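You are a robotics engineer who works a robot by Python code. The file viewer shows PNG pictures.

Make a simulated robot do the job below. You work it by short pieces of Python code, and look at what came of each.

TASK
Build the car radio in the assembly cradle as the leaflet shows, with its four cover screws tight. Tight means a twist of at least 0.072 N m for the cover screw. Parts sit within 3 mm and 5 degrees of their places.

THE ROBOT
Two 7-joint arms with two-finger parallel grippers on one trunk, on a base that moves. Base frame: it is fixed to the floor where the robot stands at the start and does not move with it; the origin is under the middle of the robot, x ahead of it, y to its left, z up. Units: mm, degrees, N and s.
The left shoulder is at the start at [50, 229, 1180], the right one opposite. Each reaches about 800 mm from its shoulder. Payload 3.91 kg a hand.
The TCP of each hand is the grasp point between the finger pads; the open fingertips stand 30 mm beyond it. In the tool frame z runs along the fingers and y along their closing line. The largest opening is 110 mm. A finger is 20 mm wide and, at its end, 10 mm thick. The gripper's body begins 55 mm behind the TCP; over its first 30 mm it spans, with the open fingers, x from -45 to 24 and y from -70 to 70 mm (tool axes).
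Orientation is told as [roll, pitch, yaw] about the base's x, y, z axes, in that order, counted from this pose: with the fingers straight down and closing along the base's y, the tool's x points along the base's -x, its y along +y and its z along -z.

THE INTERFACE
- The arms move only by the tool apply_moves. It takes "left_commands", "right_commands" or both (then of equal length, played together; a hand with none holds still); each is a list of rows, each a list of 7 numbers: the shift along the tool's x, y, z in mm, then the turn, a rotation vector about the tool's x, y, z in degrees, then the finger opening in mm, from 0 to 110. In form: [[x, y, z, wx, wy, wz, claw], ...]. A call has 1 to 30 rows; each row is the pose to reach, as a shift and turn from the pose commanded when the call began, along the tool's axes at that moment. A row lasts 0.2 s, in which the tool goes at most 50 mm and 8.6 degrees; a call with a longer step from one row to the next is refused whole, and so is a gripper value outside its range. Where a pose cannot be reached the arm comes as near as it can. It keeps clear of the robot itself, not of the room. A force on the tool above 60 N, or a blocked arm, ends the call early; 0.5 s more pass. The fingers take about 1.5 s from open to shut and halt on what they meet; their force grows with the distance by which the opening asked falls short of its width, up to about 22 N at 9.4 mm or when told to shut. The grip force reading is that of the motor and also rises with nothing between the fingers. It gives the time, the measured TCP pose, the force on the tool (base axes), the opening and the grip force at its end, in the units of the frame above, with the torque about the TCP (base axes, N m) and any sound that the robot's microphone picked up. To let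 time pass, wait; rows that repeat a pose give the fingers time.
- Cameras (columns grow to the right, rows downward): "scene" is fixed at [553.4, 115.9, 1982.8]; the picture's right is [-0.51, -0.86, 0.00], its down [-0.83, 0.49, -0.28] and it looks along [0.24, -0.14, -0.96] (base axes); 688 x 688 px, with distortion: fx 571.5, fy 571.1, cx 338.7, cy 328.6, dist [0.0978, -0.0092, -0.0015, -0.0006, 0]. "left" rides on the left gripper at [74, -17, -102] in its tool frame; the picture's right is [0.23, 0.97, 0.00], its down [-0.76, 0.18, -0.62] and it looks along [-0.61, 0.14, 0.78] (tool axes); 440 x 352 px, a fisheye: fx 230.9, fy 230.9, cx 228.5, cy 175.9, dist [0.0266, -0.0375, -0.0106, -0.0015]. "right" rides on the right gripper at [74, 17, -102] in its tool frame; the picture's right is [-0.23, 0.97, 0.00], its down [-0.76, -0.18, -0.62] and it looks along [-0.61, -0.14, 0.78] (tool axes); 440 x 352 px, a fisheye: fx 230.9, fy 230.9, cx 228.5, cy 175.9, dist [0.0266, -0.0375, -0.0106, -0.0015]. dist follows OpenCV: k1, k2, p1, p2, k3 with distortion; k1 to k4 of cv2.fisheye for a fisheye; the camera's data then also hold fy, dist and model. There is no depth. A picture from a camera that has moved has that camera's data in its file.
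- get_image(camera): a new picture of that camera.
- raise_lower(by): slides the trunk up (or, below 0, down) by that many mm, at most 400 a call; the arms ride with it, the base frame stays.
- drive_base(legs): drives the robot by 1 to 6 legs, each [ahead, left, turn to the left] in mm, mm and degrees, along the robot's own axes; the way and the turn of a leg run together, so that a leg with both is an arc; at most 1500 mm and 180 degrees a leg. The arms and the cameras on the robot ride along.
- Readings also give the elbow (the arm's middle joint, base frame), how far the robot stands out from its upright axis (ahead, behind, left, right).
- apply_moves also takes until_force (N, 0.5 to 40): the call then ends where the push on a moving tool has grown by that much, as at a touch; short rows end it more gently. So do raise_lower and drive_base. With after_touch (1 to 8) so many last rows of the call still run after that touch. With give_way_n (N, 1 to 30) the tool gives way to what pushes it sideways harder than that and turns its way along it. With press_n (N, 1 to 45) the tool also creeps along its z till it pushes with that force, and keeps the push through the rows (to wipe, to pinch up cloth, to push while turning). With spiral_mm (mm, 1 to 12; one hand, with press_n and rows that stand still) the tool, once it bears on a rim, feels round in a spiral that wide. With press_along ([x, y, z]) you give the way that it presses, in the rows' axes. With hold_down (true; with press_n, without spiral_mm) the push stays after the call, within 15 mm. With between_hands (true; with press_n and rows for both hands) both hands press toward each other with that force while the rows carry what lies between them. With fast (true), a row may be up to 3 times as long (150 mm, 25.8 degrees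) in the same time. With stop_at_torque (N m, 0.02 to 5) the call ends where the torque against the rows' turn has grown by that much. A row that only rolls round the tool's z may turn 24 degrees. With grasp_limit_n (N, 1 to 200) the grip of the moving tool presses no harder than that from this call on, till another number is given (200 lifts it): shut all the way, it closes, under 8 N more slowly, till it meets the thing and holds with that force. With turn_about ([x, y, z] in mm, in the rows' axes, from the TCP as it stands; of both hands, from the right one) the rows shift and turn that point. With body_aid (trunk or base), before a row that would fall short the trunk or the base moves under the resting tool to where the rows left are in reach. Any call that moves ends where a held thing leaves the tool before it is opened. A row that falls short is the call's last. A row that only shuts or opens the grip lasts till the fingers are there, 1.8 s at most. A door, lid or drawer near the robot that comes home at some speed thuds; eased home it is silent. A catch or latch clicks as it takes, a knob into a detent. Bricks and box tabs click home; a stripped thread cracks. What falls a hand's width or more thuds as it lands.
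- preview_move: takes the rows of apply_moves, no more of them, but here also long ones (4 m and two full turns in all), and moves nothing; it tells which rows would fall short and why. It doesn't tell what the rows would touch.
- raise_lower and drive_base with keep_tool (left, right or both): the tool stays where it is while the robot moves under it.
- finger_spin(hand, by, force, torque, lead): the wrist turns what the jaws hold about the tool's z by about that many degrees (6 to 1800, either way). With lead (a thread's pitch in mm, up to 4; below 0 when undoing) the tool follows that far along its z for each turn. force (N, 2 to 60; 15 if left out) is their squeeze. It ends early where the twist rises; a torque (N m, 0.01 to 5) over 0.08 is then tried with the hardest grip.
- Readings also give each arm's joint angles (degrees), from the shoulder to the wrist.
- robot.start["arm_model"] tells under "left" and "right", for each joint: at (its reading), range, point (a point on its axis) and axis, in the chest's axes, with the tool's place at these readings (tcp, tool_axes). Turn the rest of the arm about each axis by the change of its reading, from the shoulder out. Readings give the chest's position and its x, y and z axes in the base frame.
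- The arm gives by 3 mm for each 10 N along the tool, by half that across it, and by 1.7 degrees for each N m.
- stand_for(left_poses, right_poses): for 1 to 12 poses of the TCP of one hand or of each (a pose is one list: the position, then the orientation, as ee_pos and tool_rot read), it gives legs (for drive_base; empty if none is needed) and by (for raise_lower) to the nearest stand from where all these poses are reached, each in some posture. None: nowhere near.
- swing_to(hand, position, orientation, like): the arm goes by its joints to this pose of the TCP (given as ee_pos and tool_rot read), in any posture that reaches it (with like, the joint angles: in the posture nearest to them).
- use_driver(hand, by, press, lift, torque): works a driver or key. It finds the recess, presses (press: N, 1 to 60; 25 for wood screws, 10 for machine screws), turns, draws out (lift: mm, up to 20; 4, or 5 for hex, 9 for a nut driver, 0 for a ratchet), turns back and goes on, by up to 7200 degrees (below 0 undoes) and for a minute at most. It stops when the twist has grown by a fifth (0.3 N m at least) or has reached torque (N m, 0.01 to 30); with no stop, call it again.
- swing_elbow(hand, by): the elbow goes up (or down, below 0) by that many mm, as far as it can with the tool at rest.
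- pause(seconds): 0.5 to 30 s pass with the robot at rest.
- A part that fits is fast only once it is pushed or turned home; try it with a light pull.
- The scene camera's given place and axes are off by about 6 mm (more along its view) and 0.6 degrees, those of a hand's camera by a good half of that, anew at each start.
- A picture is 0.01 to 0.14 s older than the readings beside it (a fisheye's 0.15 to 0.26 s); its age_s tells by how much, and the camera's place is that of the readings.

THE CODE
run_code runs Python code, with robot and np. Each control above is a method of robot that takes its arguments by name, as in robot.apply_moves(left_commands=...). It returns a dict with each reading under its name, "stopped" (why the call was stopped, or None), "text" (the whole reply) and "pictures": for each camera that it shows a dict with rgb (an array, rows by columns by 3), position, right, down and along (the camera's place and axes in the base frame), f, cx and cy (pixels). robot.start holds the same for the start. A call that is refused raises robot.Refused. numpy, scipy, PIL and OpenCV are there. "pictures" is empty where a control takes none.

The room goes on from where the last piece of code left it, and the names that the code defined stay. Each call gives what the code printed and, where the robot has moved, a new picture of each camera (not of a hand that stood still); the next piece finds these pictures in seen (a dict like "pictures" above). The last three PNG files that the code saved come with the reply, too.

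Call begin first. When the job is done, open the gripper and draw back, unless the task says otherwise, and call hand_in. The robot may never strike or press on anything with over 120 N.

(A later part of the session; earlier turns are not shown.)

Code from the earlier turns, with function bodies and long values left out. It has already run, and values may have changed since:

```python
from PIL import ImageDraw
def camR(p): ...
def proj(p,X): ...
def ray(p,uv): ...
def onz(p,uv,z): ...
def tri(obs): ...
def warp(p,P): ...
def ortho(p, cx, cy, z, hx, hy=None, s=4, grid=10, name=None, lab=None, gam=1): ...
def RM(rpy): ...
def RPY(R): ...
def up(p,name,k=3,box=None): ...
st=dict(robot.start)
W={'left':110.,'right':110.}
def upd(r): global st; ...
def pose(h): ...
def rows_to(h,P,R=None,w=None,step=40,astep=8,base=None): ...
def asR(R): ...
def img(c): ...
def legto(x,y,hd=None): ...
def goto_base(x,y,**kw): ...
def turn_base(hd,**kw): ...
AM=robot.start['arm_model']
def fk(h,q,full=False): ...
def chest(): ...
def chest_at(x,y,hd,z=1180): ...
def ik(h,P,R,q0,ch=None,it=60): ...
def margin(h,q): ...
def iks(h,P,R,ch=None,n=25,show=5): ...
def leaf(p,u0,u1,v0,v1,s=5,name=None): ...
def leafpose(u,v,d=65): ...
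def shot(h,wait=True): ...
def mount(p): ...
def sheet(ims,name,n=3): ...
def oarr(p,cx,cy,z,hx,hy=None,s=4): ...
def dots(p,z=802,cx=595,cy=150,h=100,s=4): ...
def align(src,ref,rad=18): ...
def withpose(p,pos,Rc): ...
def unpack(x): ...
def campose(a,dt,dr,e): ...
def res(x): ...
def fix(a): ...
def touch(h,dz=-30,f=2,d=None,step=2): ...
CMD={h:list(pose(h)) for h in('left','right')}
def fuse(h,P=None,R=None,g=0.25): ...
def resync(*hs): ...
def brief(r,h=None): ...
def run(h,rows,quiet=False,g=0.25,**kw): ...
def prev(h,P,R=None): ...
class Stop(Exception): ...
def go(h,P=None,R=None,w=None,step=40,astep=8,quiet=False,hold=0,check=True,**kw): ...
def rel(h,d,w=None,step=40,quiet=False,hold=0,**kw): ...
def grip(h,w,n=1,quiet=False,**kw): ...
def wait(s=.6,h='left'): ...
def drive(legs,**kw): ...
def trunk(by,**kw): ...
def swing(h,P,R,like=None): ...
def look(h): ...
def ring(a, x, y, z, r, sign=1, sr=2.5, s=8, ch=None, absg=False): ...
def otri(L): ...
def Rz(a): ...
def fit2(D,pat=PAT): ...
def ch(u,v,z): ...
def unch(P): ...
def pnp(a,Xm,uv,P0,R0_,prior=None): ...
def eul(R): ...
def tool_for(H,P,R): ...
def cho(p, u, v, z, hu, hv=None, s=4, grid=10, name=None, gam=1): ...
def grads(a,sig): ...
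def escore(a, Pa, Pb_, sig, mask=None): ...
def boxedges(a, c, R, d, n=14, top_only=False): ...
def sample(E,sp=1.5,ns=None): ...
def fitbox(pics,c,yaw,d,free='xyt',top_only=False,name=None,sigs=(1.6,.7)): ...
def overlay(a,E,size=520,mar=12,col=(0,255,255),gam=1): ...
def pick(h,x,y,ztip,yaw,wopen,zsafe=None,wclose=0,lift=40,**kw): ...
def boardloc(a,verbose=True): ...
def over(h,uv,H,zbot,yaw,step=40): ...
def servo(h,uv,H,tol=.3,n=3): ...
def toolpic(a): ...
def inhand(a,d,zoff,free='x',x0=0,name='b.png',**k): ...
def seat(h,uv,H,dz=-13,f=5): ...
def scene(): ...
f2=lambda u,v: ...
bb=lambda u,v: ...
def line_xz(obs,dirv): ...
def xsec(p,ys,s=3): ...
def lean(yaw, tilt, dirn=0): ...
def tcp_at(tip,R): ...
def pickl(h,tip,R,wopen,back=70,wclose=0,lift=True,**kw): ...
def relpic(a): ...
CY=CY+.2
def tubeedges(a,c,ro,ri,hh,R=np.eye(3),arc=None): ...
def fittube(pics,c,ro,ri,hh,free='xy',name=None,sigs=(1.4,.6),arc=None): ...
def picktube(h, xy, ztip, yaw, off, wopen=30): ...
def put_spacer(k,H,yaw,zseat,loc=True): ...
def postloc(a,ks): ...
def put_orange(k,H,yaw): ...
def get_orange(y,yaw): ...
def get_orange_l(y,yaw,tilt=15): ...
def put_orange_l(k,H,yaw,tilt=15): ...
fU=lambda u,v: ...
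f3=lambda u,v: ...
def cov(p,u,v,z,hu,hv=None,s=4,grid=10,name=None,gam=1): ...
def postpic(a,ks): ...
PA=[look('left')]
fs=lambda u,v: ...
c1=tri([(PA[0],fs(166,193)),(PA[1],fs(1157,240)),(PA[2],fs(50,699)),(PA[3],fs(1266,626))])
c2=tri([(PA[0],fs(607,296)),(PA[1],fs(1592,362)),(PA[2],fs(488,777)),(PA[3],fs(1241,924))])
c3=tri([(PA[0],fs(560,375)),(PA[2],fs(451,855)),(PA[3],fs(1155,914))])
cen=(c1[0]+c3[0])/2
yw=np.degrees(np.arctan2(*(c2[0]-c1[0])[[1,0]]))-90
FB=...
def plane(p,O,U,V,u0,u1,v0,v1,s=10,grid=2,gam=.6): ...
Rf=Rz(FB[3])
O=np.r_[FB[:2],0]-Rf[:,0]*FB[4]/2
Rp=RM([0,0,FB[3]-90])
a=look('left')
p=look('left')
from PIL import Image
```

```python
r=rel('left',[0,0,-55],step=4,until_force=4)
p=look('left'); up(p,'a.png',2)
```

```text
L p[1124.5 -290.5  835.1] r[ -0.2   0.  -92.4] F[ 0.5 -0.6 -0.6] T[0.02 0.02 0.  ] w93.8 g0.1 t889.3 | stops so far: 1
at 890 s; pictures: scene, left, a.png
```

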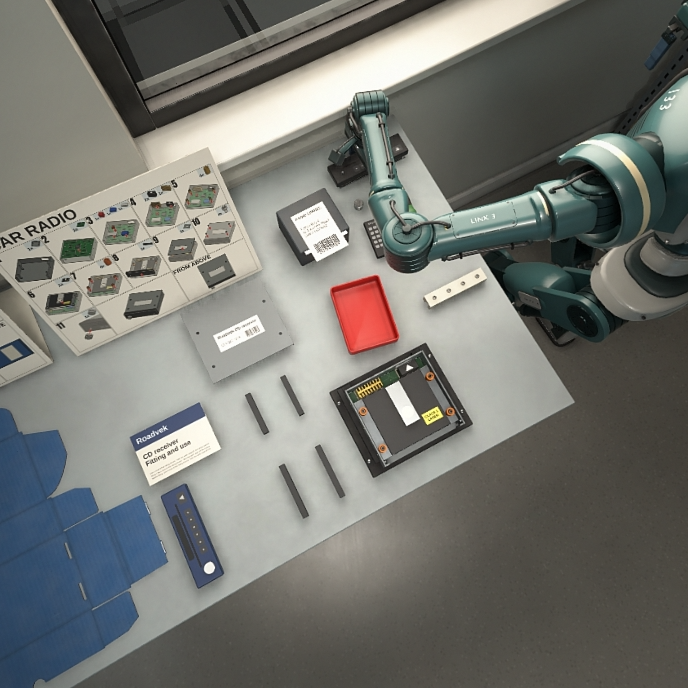

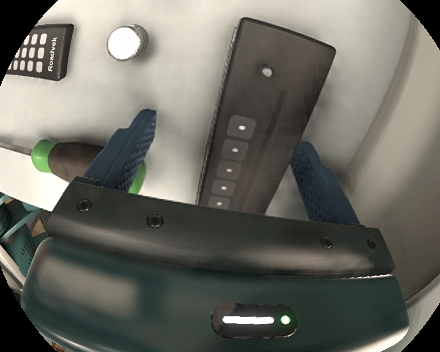

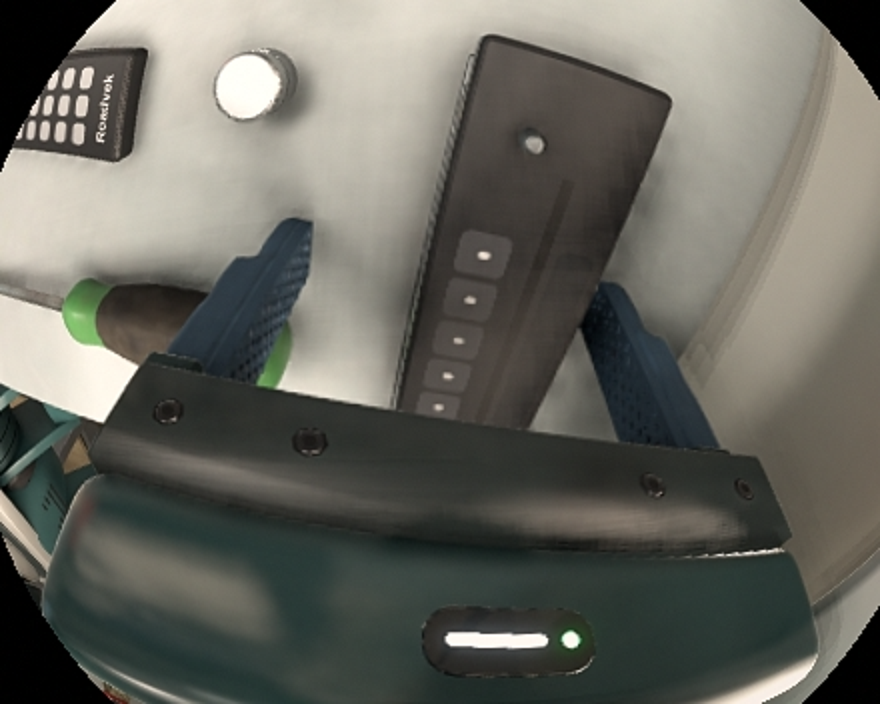

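```python
rows=[[0,0,0,0,0,0,w] for w in np.arange(90.5,52,-3.5)]
r=run('left',rows,g=0)
W['left']=rows[-1][6]
p1=look('left')
r=grip('left',0,3)
p=look('left'); sheet([up(p1,'a.png',2),up(p,'a.png',2)],'a.png',2)
```

```text
L p[1124.7 -290.6  835.5] r[  0.   -0.1 -92.9] F[ 0.4  0.9 -0.9] T[ 0.03 -0.01  0.01] w55.8 g0.1 t892.8 | stops so far: 1
L p[1124.7 -290.6  835.6] r[  0.   -0.1 -92.9] F[ 0.  -0.2  0.1] T[0.02 0.01 0.  ] w50.9 g21.7 t894.4 | stops so far: 1
at 895 s; pictures: scene, left, a.png
```

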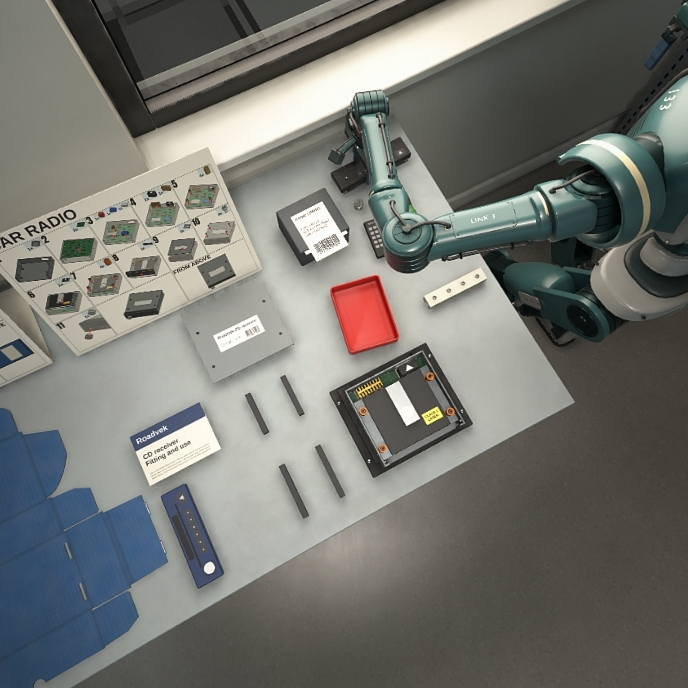

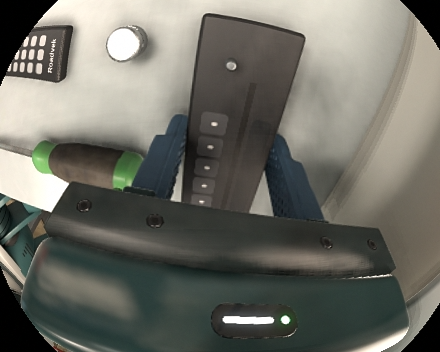

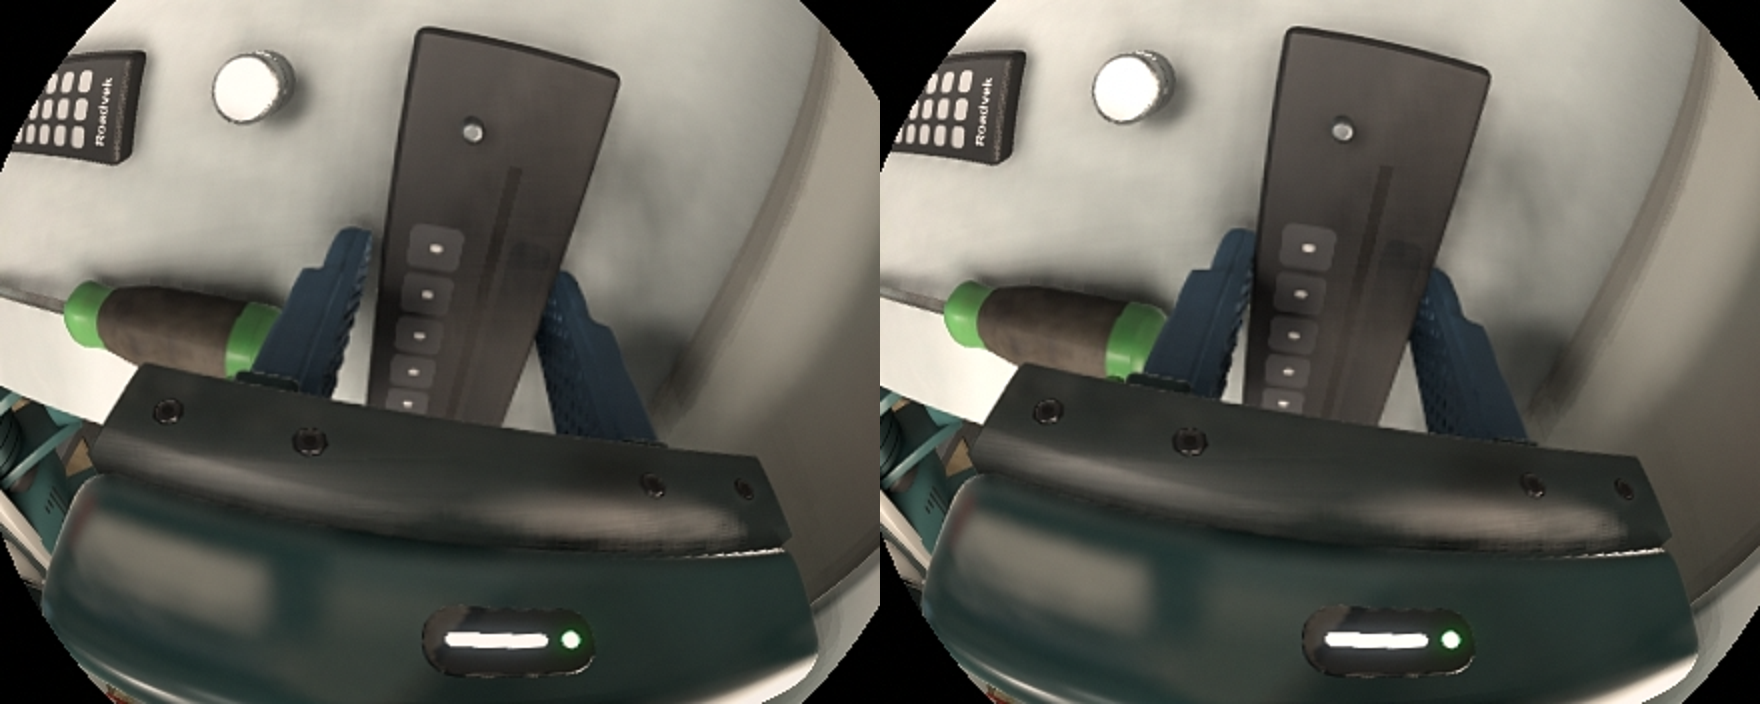

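```python
FP0=p; FG0=(CMD['left'][0].copy(),CMD['left'][1].copy()); print(FG0[0],RPY(FG0[1]),p['tcp'])
r=rel('left',[0,0,25],step=5)
FP1=look('left')
r=rel('left',[0,0,40],step=8,until_force=6)
FP2=look('left')
sheet([up(FP0,'a.png',2,(160,0,340,220)),up(FP1,'a.png',2,(160,0,340,220)),up(FP2,'a.png',2,(160,0,340,220))],'a.png',3)
```

```text
[1124.14 -291.57  835.02] [ -0.07  -0.   -92.52] [1124.5  -290.66  835.59]
L p[1124.8 -292.1  861.2] r[  0.   -0.1 -92.9] F[ 0.5  0.5 -1.1] T[ 0.02 -0.02 -0.03] w50.9 g22.0 t896.4 | stops so far: 1
L p[1123.8 -291.   901.2] r[  0.   -0.1 -92.9] F[ 0.3  0.3 -0.9] T[ 0.03  0.   -0.01] w50.9 g22.3 t898.9 | stops so far: 1
at 899 s; pictures: scene, left, a.png
```

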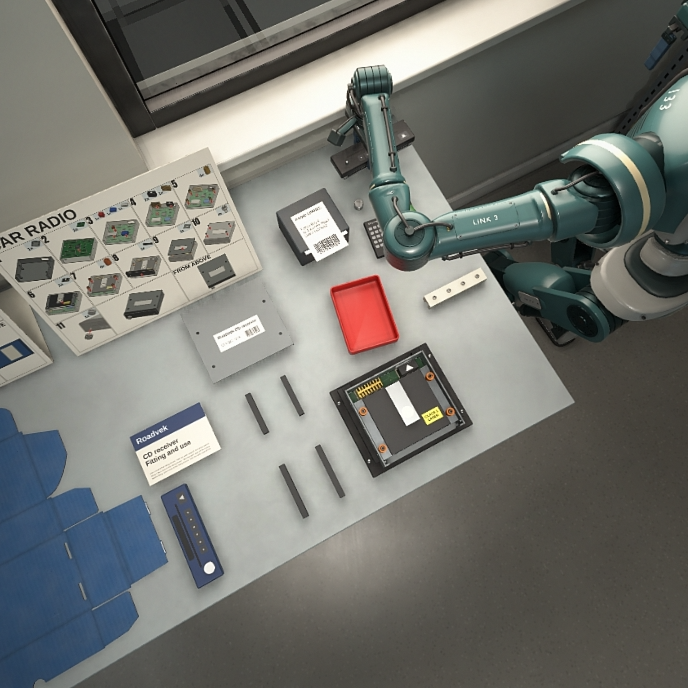

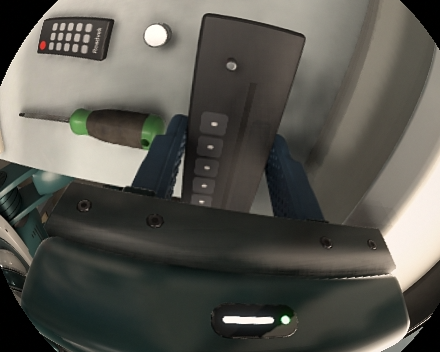

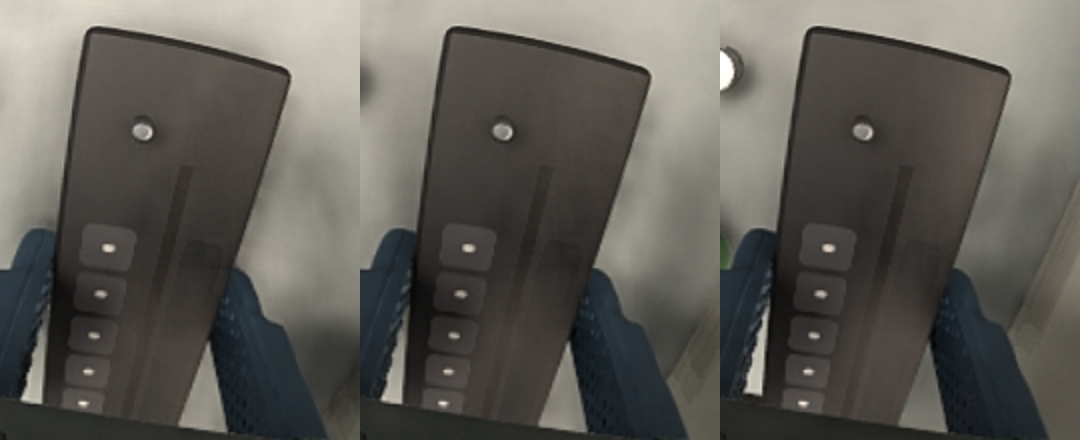

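```python
q=toolpic(FP2)
ortho(q,-40,0,-11.8,60,35,s=8,grid=5,name='a.png',lab=10,gam=.6)
r=rel('left',[-60,0,0],step=10)
r=rel('left',[0,0,90],step=20)
print(st['left_joint angles'],st['stands out'],st['right_ee_pos'],st['right_joint angles'],st['chest position'],st['trunk travel left (down, up)'])
```

```text
L p[1063.9 -292.3  901.2] r[  0.   -0.1 -92.9] F[ 0.  -0.3  0.1] T[0.01 0.   0.01] w50.9 g21.9 t901.2 | stops so far: 1
L p[1064.3 -292.1  990.3] r[  0.   -0.1 -92.9] F[-0.4  0.4 -1. ] T[ 0.05  0.01 -0.02] w50.9 g21.6 t903.4 | stops so far: 1
[72.1, 83.3, -57.7, 109.4, 92.9, -104.4, -66.7] [431.0, 295.0, 596.0, 559.0] [961.5, -928.8, 971.8] [78.5, 62.3, -63.7, 143.1, -80.3, 103.8, -99.3] [687.8, -716.0, 1110.9] [-327.0, 176.0]
at 903 s; pictures: scene, left, a.png
```

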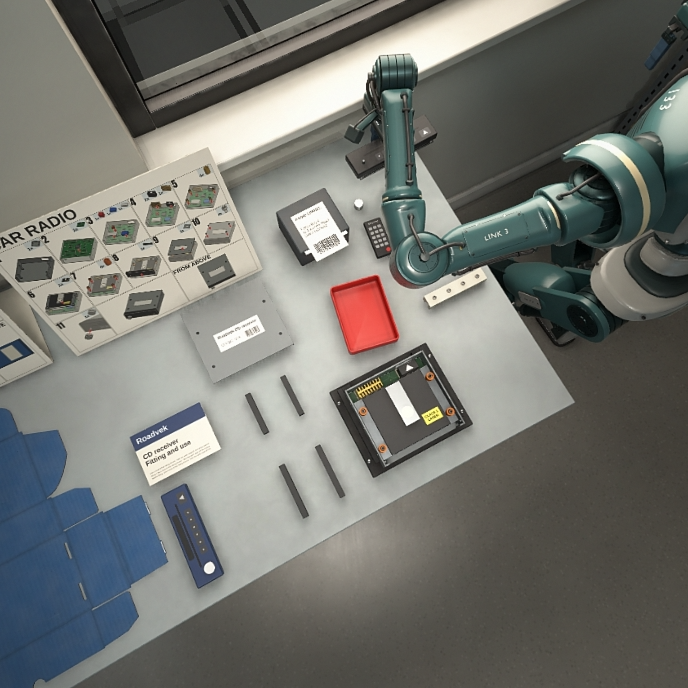

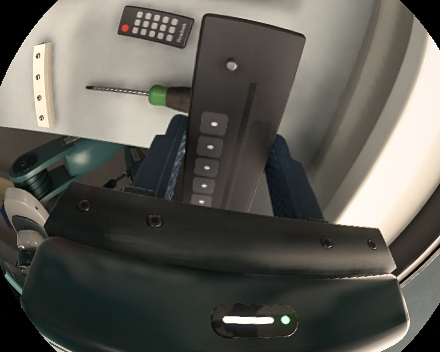

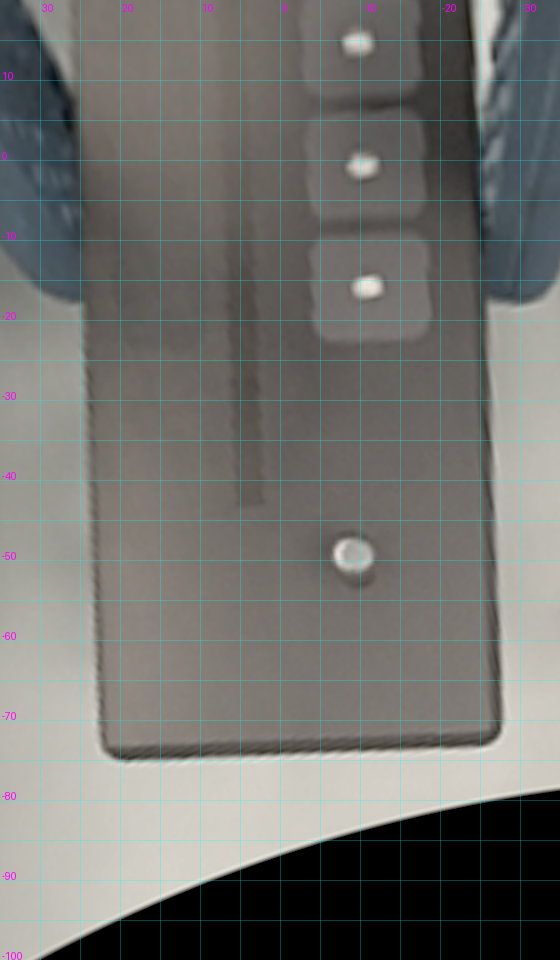

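```python
U=Rz(CY)[:,0]; V=Rz(CY)[:,1]; Z=np.array([0,0,1.])
Rf=np.column_stack([V,Z,U])
FSK=2.4; FC=np.array([-17.2,0.7,33.8])  # tongue centre in tool frame
Rt=Rf@Rz(FSK)
def fpose(u,v,zb,R=None):
    R=Rt if R is None else R
    return ch(u,v,zb+25)-R@FC
print(fpose(-67.4,0,865),RPY(Rt))
print(AM['left']['range'])
q0=np.array(st['left_joint angles'])
for bx,by,cz in [(0,-300,1111),(0,-450,1111),(-60,-300,1111),(-60,-400,1000),(0,-450,1000),(0,-550,1000),(0,-100,1000),(0,0,1000),(0,0,1111),(-100,-300,950)]:
    print(bx,by,cz); o=iks('left',fpose(-67.4,0,840),Rt,chest_at(bx,by,0,cz),n=25,show=3)
```

```text
[505.32 -54.41 890.02] [ 90.     2.4  -92.64]
[[-66.0, 170.0], [-23.0, 147.0], [-147.0, 147.0], [2.0, 144.0], [-164.0, 164.0], [-115.0, 115.0], [-172.0, 172.0]]
0 -300 1111
  m29 [  3.  45. -34. 115. -53. -38.  -1.] elbow [ 80. 140. 885.]
  m29 [ 14.  53. -49. 115. -53. -47.   9.] elbow [111. 168. 922.]
  m19 [  78.   54. -128.  115.  -44.  -76.   37.] elbow [ 238.  171. 1059.]
0 -450 1111
  m39 [-13.  35.   7. 105.  25.  -4. -82.] elbow [ 15. -40. 861.]
  m39 [-13.  38.   5. 105. -18.  -4. -37.] elbow [ 15. -28. 870.]
  m39 [ -8.  63. -19. 105. -72. -26.  38.] elbow [ 48.  51. 961.]
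-60 -300 1111
  m40 [ 39.  53. -72. 104. -49. -50.  18.] elbow [122. 165. 958.]
  m40 [ 23.  47. -50. 104. -50. -41.   8.] elbow [ 89. 146. 912.]
  m40 [ 35.  52. -67. 104. -49. -48.  16.] elbow [114. 162. 947.]
-60 -400 1000
  m32 [ 21.  65. -34. 112. -26. -31.  -1.] elbow [ 56. 106. 876.]
  m32 [ 19.  64. -30. 112. -24. -30.  -5.] elbow [ 54. 102. 866.]
  m32 [ 29.  69. -44. 112. -30. -33.   7.] elbow [ 62. 113. 898.]
0 -450 1000
  m25 [ 63.  88. -90. 119. -48. -38.  38.] elbow [ 75.  88. 987.]
  m25 [ -8.  38.  15. 119.  32. -24. -82.] elbow [ 34. -24. 760.]
  m25 [-16.  71.   1. 119. -35. -25.  10.] elbow [ 41.  73. 900.]
0 -550 1000
  m40 [  41.   94.  -69.  104.  105.   29. -109.] elbow [  53.  -10. 1007.]
  m40 [  18.   95.  -48.  104.  106.   32. -108.] elbow [  59.  -11. 1017.]
  m40 [   2.   27.   35.  104. -109.   41.   48.] elbow [  77. -170.  730.]
0 -100 1000
  m25 [ 16.   6. -42. 119. -44. -57. -46.] elbow [149. 148. 706.]
  m25 [ 15.   5. -40. 119. -44. -56. -48.] elbow [143. 141. 704.]
  m25 [ 24.  14. -50. 119. 138.  65. 144.] elbow [187. 189. 728.]
0 0 1000
  m28 [ 42.   5. -70. 104. -42. -80. -23.] elbow [262. 236. 773.]
  m25 [ 57.   8. -84. 104. -32. -90. -10.] elbow [311. 253. 833.]
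  m22 [ 64.   8. -91. 105. -26. -93.  -5.] elbow [327. 255. 862.]
0 0 1111
  m31 [ 47.   8. -90.  92. -43. -83.   2.] elbow [277. 251. 900.]
  m29 [ 33.   6. -74.  92. -55. -72.  -8.] elbow [223. 240. 853.]
  m28 [ 32.   5. -73.  92. -56. -71.  -9.] elbow [220. 239. 851.]
-100 -300 950
  m32 [ 47.  52. -52. 112. -13. -47. -16.] elbow [105. 165. 821.]
  m32 [ 26.  31. -19. 112.  -3. -43. -55.] elbow [ 87.  81. 716.]
  m32 [ 23.  21. -10. 112.   1. -42. -71.] elbow [ 84.  34. 690.]
at 903 s; pictures: none, as the robot has not moved
```

```python
goto_base(150,-718)
goto_base(-30,-370)
print(st['left_joint angles'],st['left_elbow'],st['chest position'])
P1=fpose(-67.4,0,900)-60*U
print(P1); print(prev('left',P1,Rt))
p=look('left'); up(p,'a.png',2)
```

```text
base [145.2, -716.2, -0.2] L [521.7, -292.6, 989.5] R [422.9, -930.9, 971.7] 
base [-28.9, -373.1, -0.3] L [348.4, 52.2, 990.2] R [244.7, -585.2, 971.5] 
[72.1, 83.2, -57.6, 109.3, 92.9, -104.5, -66.7] [76.4, 160.8, 1103.4] [-28.3, -371.6, 1111.1]
[445.38 -51.65 925.02]
every row is in reach
at 911 s; pictures: scene, right, left, a.png
```

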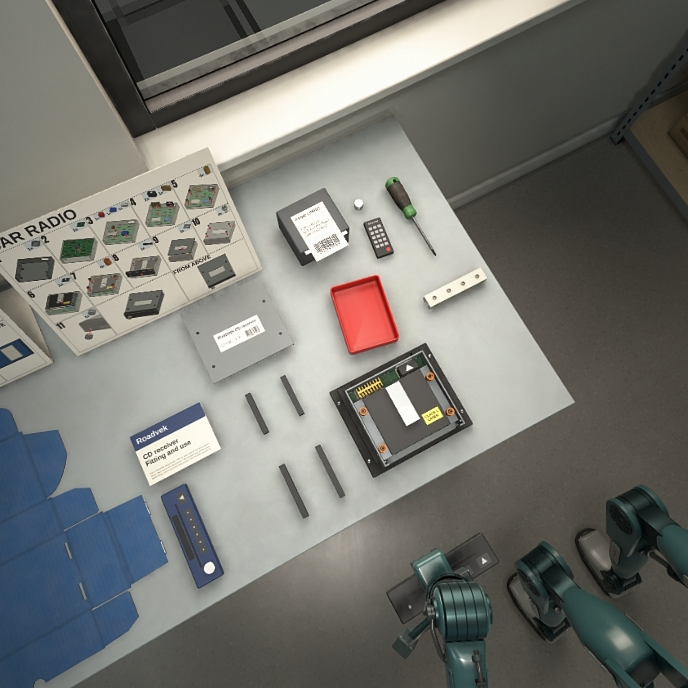

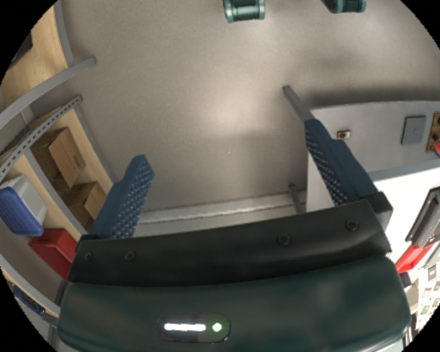

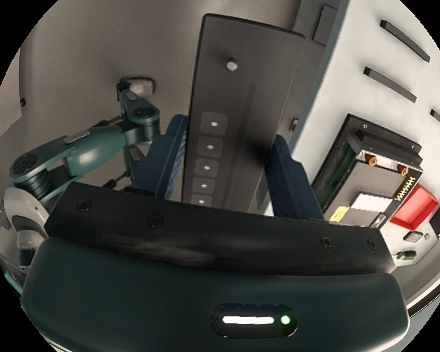

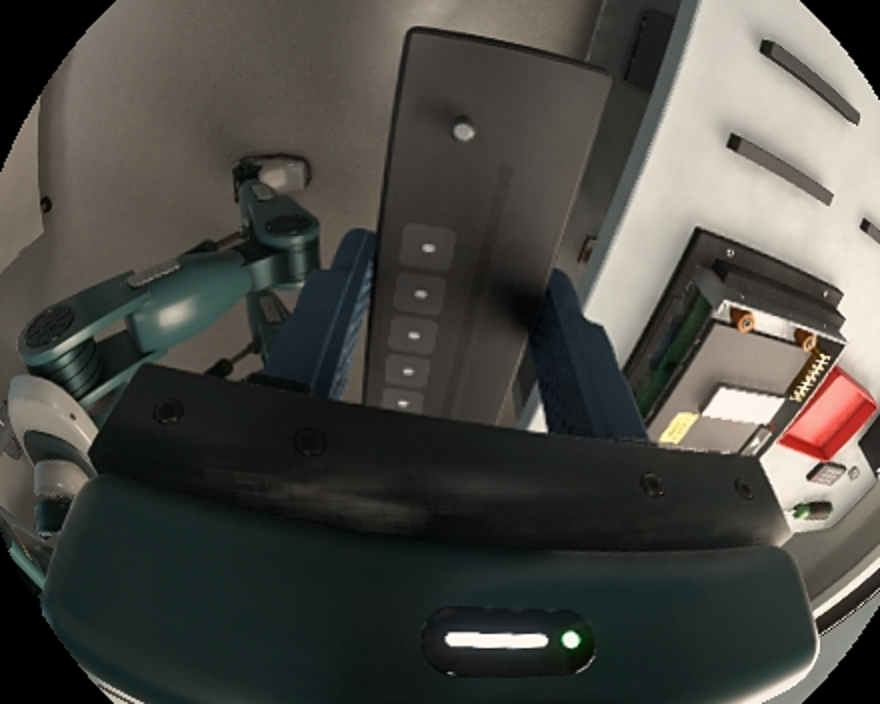

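```python
print(st['left_width'])
Rt=Rf.copy()
go('left',[430,-50,960],Rt,step=15,astep=4)
print(st['left_joint angles'],st['left_elbow'],st['chest position'])
p=look('left'); FP3=p
q=toolpic(p)
ortho(q,-35,0,-11.8,55,35,s=8,grid=5,name='a.png',lab=10,gam=.6)
up(p,'b.png',2)
```

```text
50.9
L p[428.9 -50.1 959. ] r[ 90.    0.3 -93. ] F[-0.1 -0.1 -0.7] T[0.03 0.02 0.  ] w50.9 g22.2 t915.7 | stops so far: 1
[56.2, 85.8, -91.2, 132.4, -45.5, -53.6, 29.2] [58.0, 164.3, 1084.8] [-28.2, -370.6, 1110.5]
at 916 s; pictures: scene, left, a.png, b.png
```

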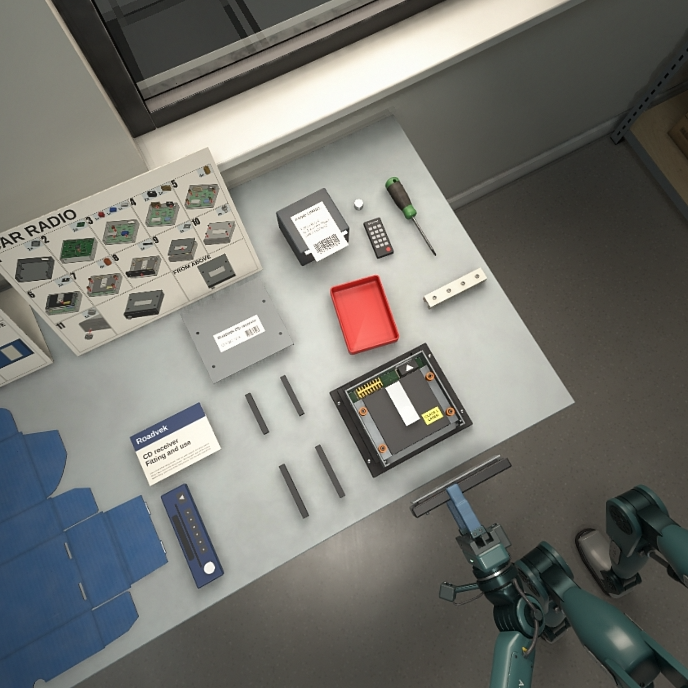

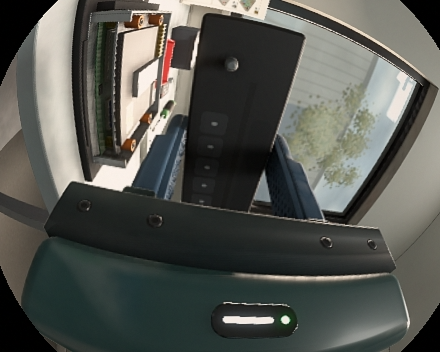

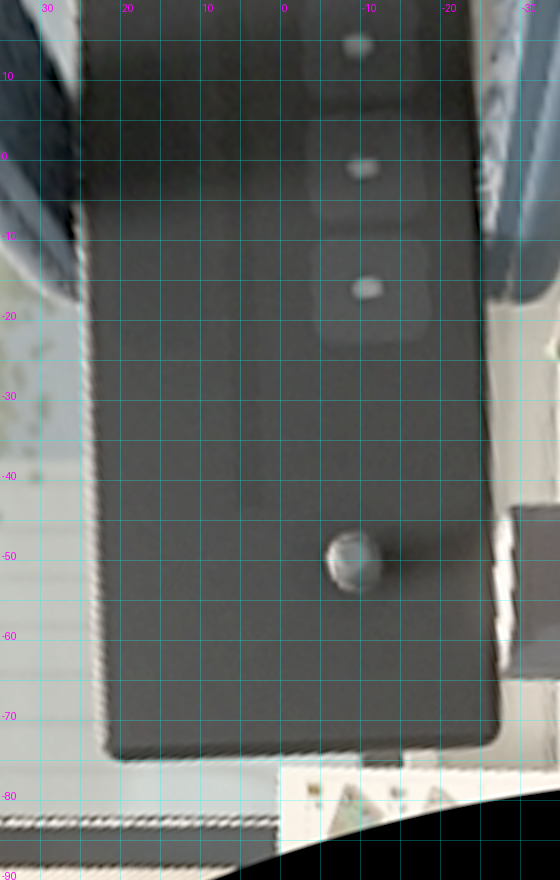

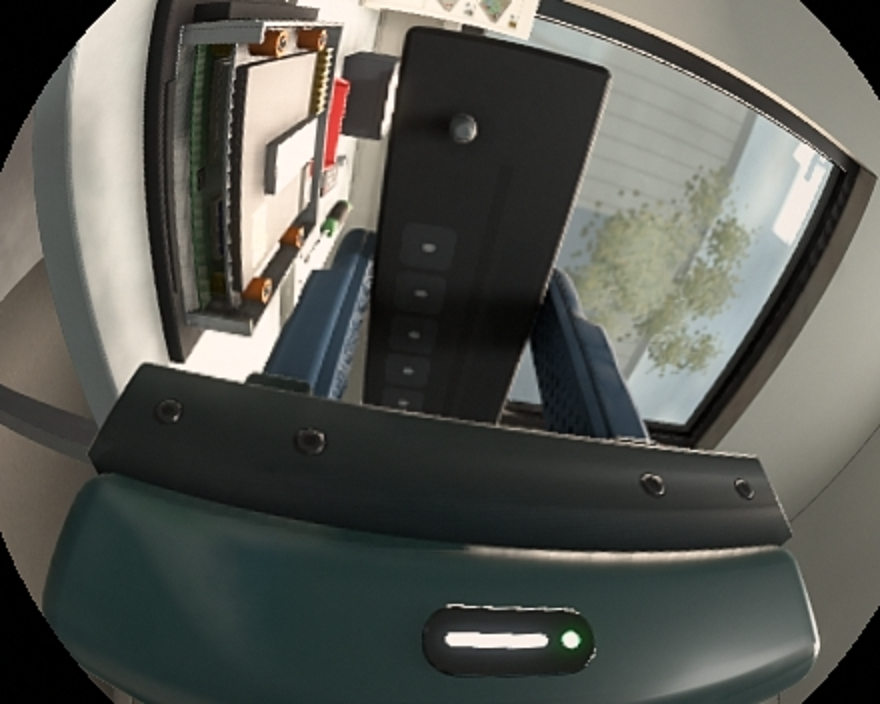

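```python
Rt=Rf@Rz(FSK)
go('left',fpose(-67.4,0,895),Rt,step=15,astep=4)
go('left',fpose(-67.4,0,869),Rt,step=5,hold=2,until_force=3)
print(st['left_joint angles'],st['left_elbow'],st['chest position'])
p=look('left'); FP4=p
up(p,'b.png',4,(100,0,320,176))
s=scene()
cho(s,-70,0,919,30,110,s=6,grid=5,name='a.png',gam=.6)
im=plane(p,ch(-72.4,0,0),-V,Z,-100,-40,830,890,s=12,grid=2); im.save('c.png')
```

```text
L p[503.6 -54.7 920.6] r[ 90.    2.4 -92.9] F[ 0.1  0.8 -1.4] T[ 0.02 -0.01 -0.03] w50.9 g21.5 t917.9 | stops so far: 1
L p[505.6 -53.8 894.2] r[ 90.    2.4 -92.9] F[ 0.6  0.3 -0.5] T[-0.01  0.04  0.  ] w50.9 g21.9 t920.2 | stops so far: 1
[56.6, 69.8, -93.5, 111.5, -49.5, -51.8, 33.3] [128.3, 141.5, 1037.6] [-28.3, -370.6, 1110.0]
at 921 s; pictures: scene, left, b.png, a.png, c.png
```

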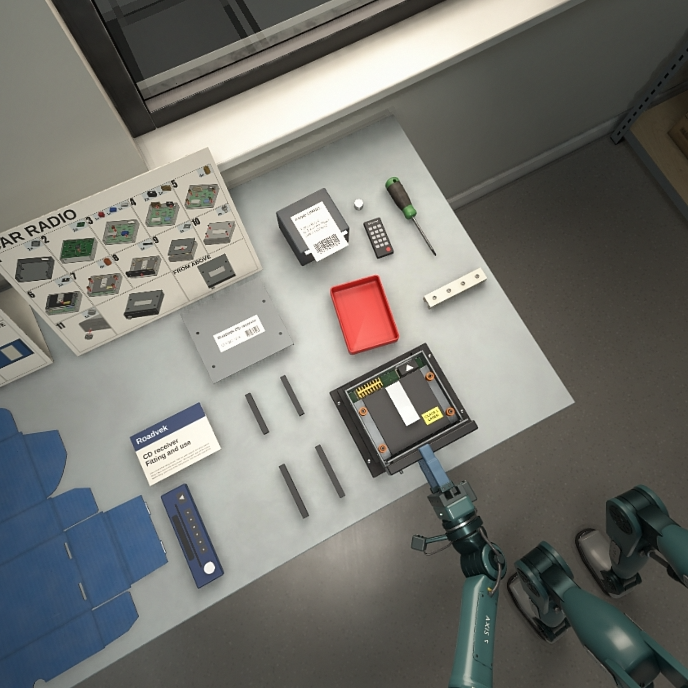

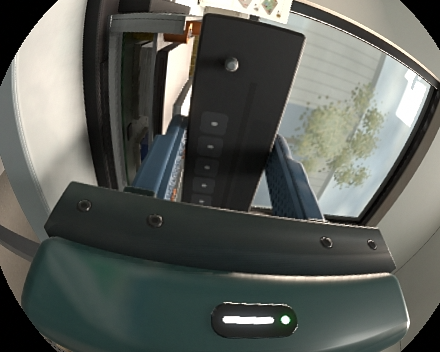

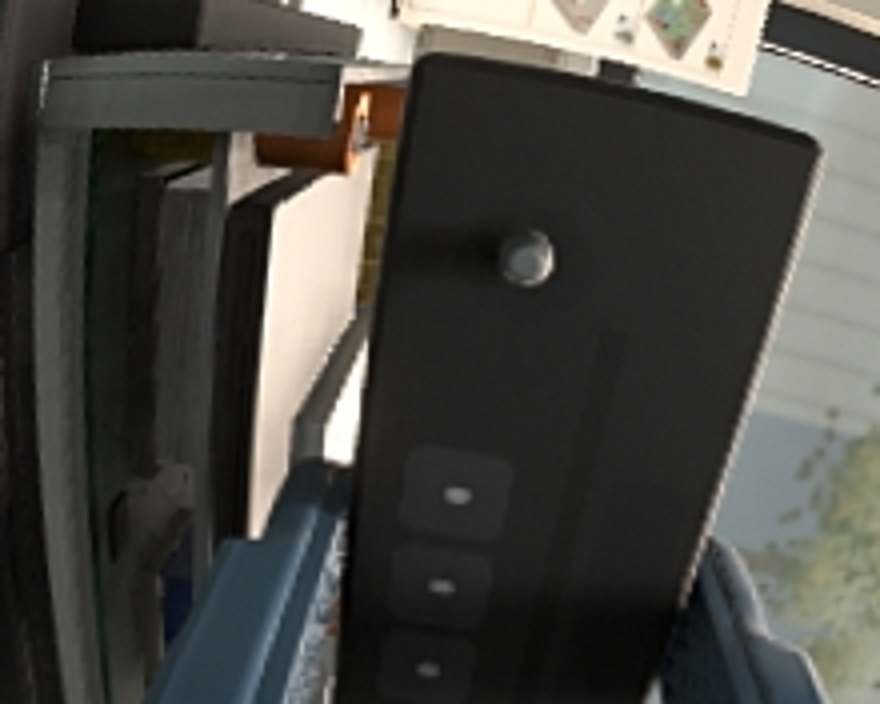

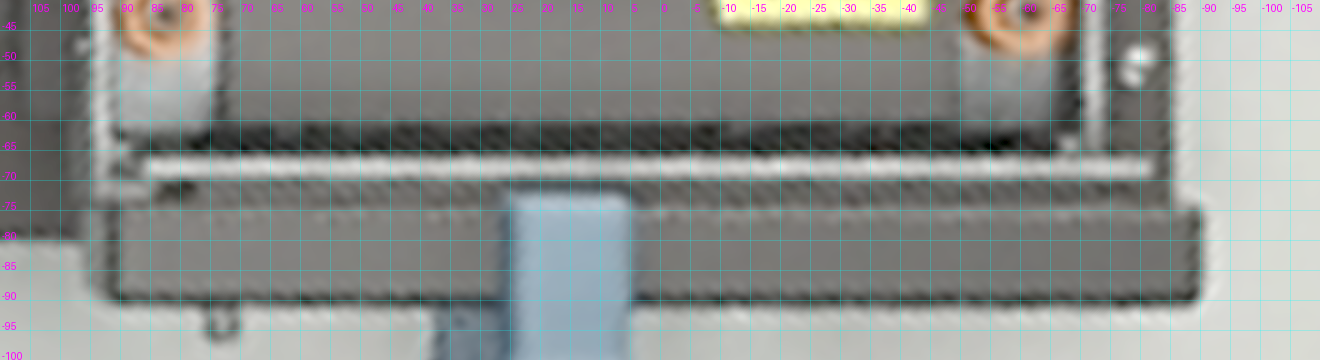

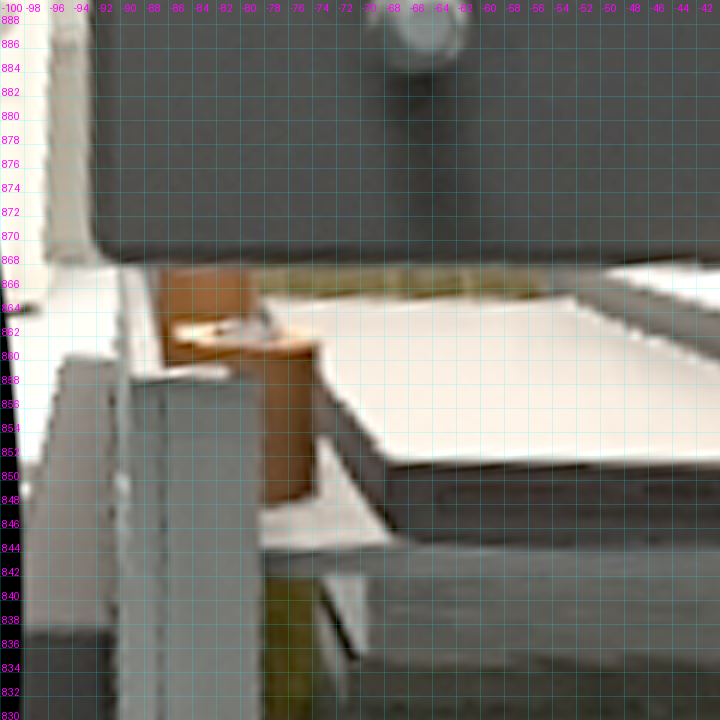

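```python
im=plane(FP4,ch(-72.4,0,0),-V,Z,-110,0,795,875,s=8,grid=5); im.save('c.png')
rel('left',-0.8*V+[0,0,-4],step=2,hold=1)
r=rel('left',[0,0,-20],step=1,until_force=2.5)
print('bottom',(CMD['left'][0]+Rt@FC)[2]-25, unch(CMD['left'][0]+Rt@FC))
p=look('left')
up(p,'b.png',4,(100,0,320,176))
```

```text
L p[505.7 -54.1 892. ] r[ 90.    2.4 -92.9] F[ 0.   0.3 -0.2] T[ 0.02  0.04 -0.03] w50.9 g21.0 t921.6 | stops so far: 1
L p[505.1 -56.6 882.3] r[ 90.2   2.7 -92.9] F[-0.1 -0.2 -0.1] T[ 0.1  -0.03 -0.04] w50.9 g21.2 t924.2 | stops so far: 1 / stopped in row 10 (left hand): the force on the tool changed by as much as was asked
bottom 857.279124736927 [-67.32  -0.85 882.28]
at 925 s; pictures: scene, left, c.png, b.png
```

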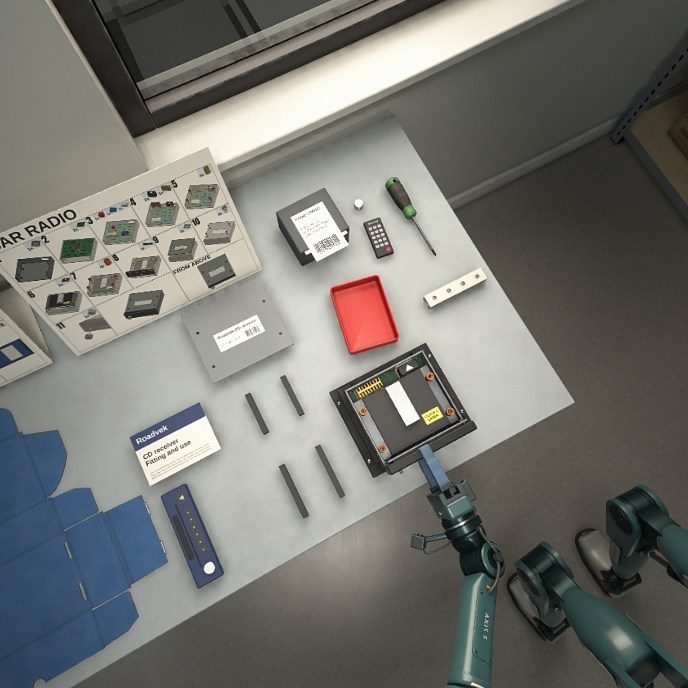

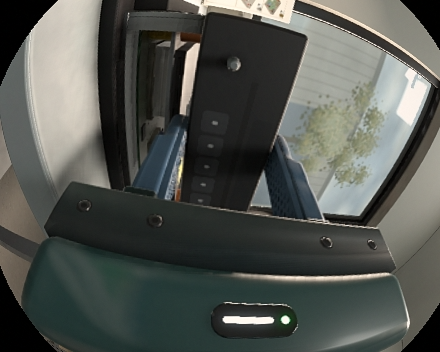

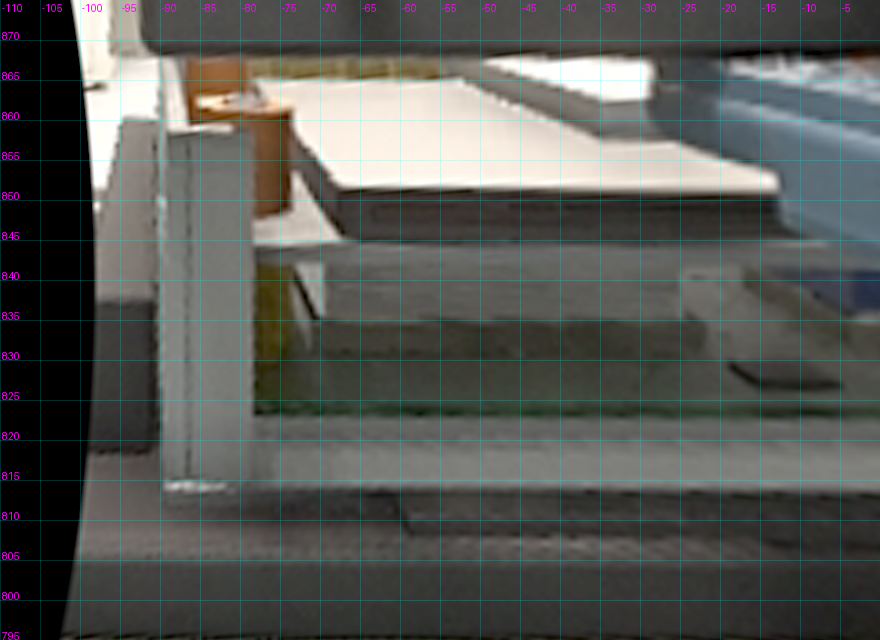

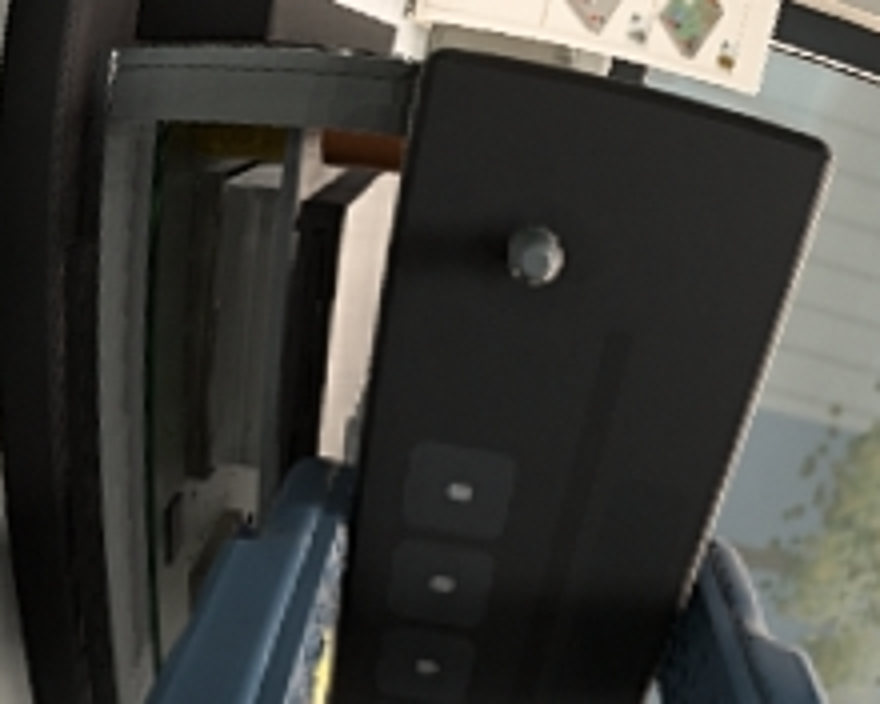

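```python
FP5=p
rel('left',[0,0,4],step=2,hold=2)
p=look('left'); FP6=p
q=toolpic(p)
ortho(q,-35,0,-11.8,55,35,s=8,grid=5,name='a.png',lab=10,gam=.5)
im=plane(p,ch(-72.4,0,0),-V,Z,-100,-60,835,915,s=12,grid=2,gam=.5)
im2=plane(FP5,ch(-72.4,0,0),-V,Z,-100,-60,835,915,s=12,grid=2,gam=.5)
sheet([im2,im],'b.png',2)
s=scene()
cho(s,-70,0,911,30,110,s=6,grid=5,name='c.png',gam=.6)
```

```text
L p[505.3 -54.4 886.8] r[ 90.1   2.5 -92.8] F[-0.7  0.2 -0.5] T[ 0.01  0.01 -0.01] w50.9 g20.6 t925.6 | stops so far: 1
at 926 s; pictures: scene, left, a.png, b.png, c.png
```

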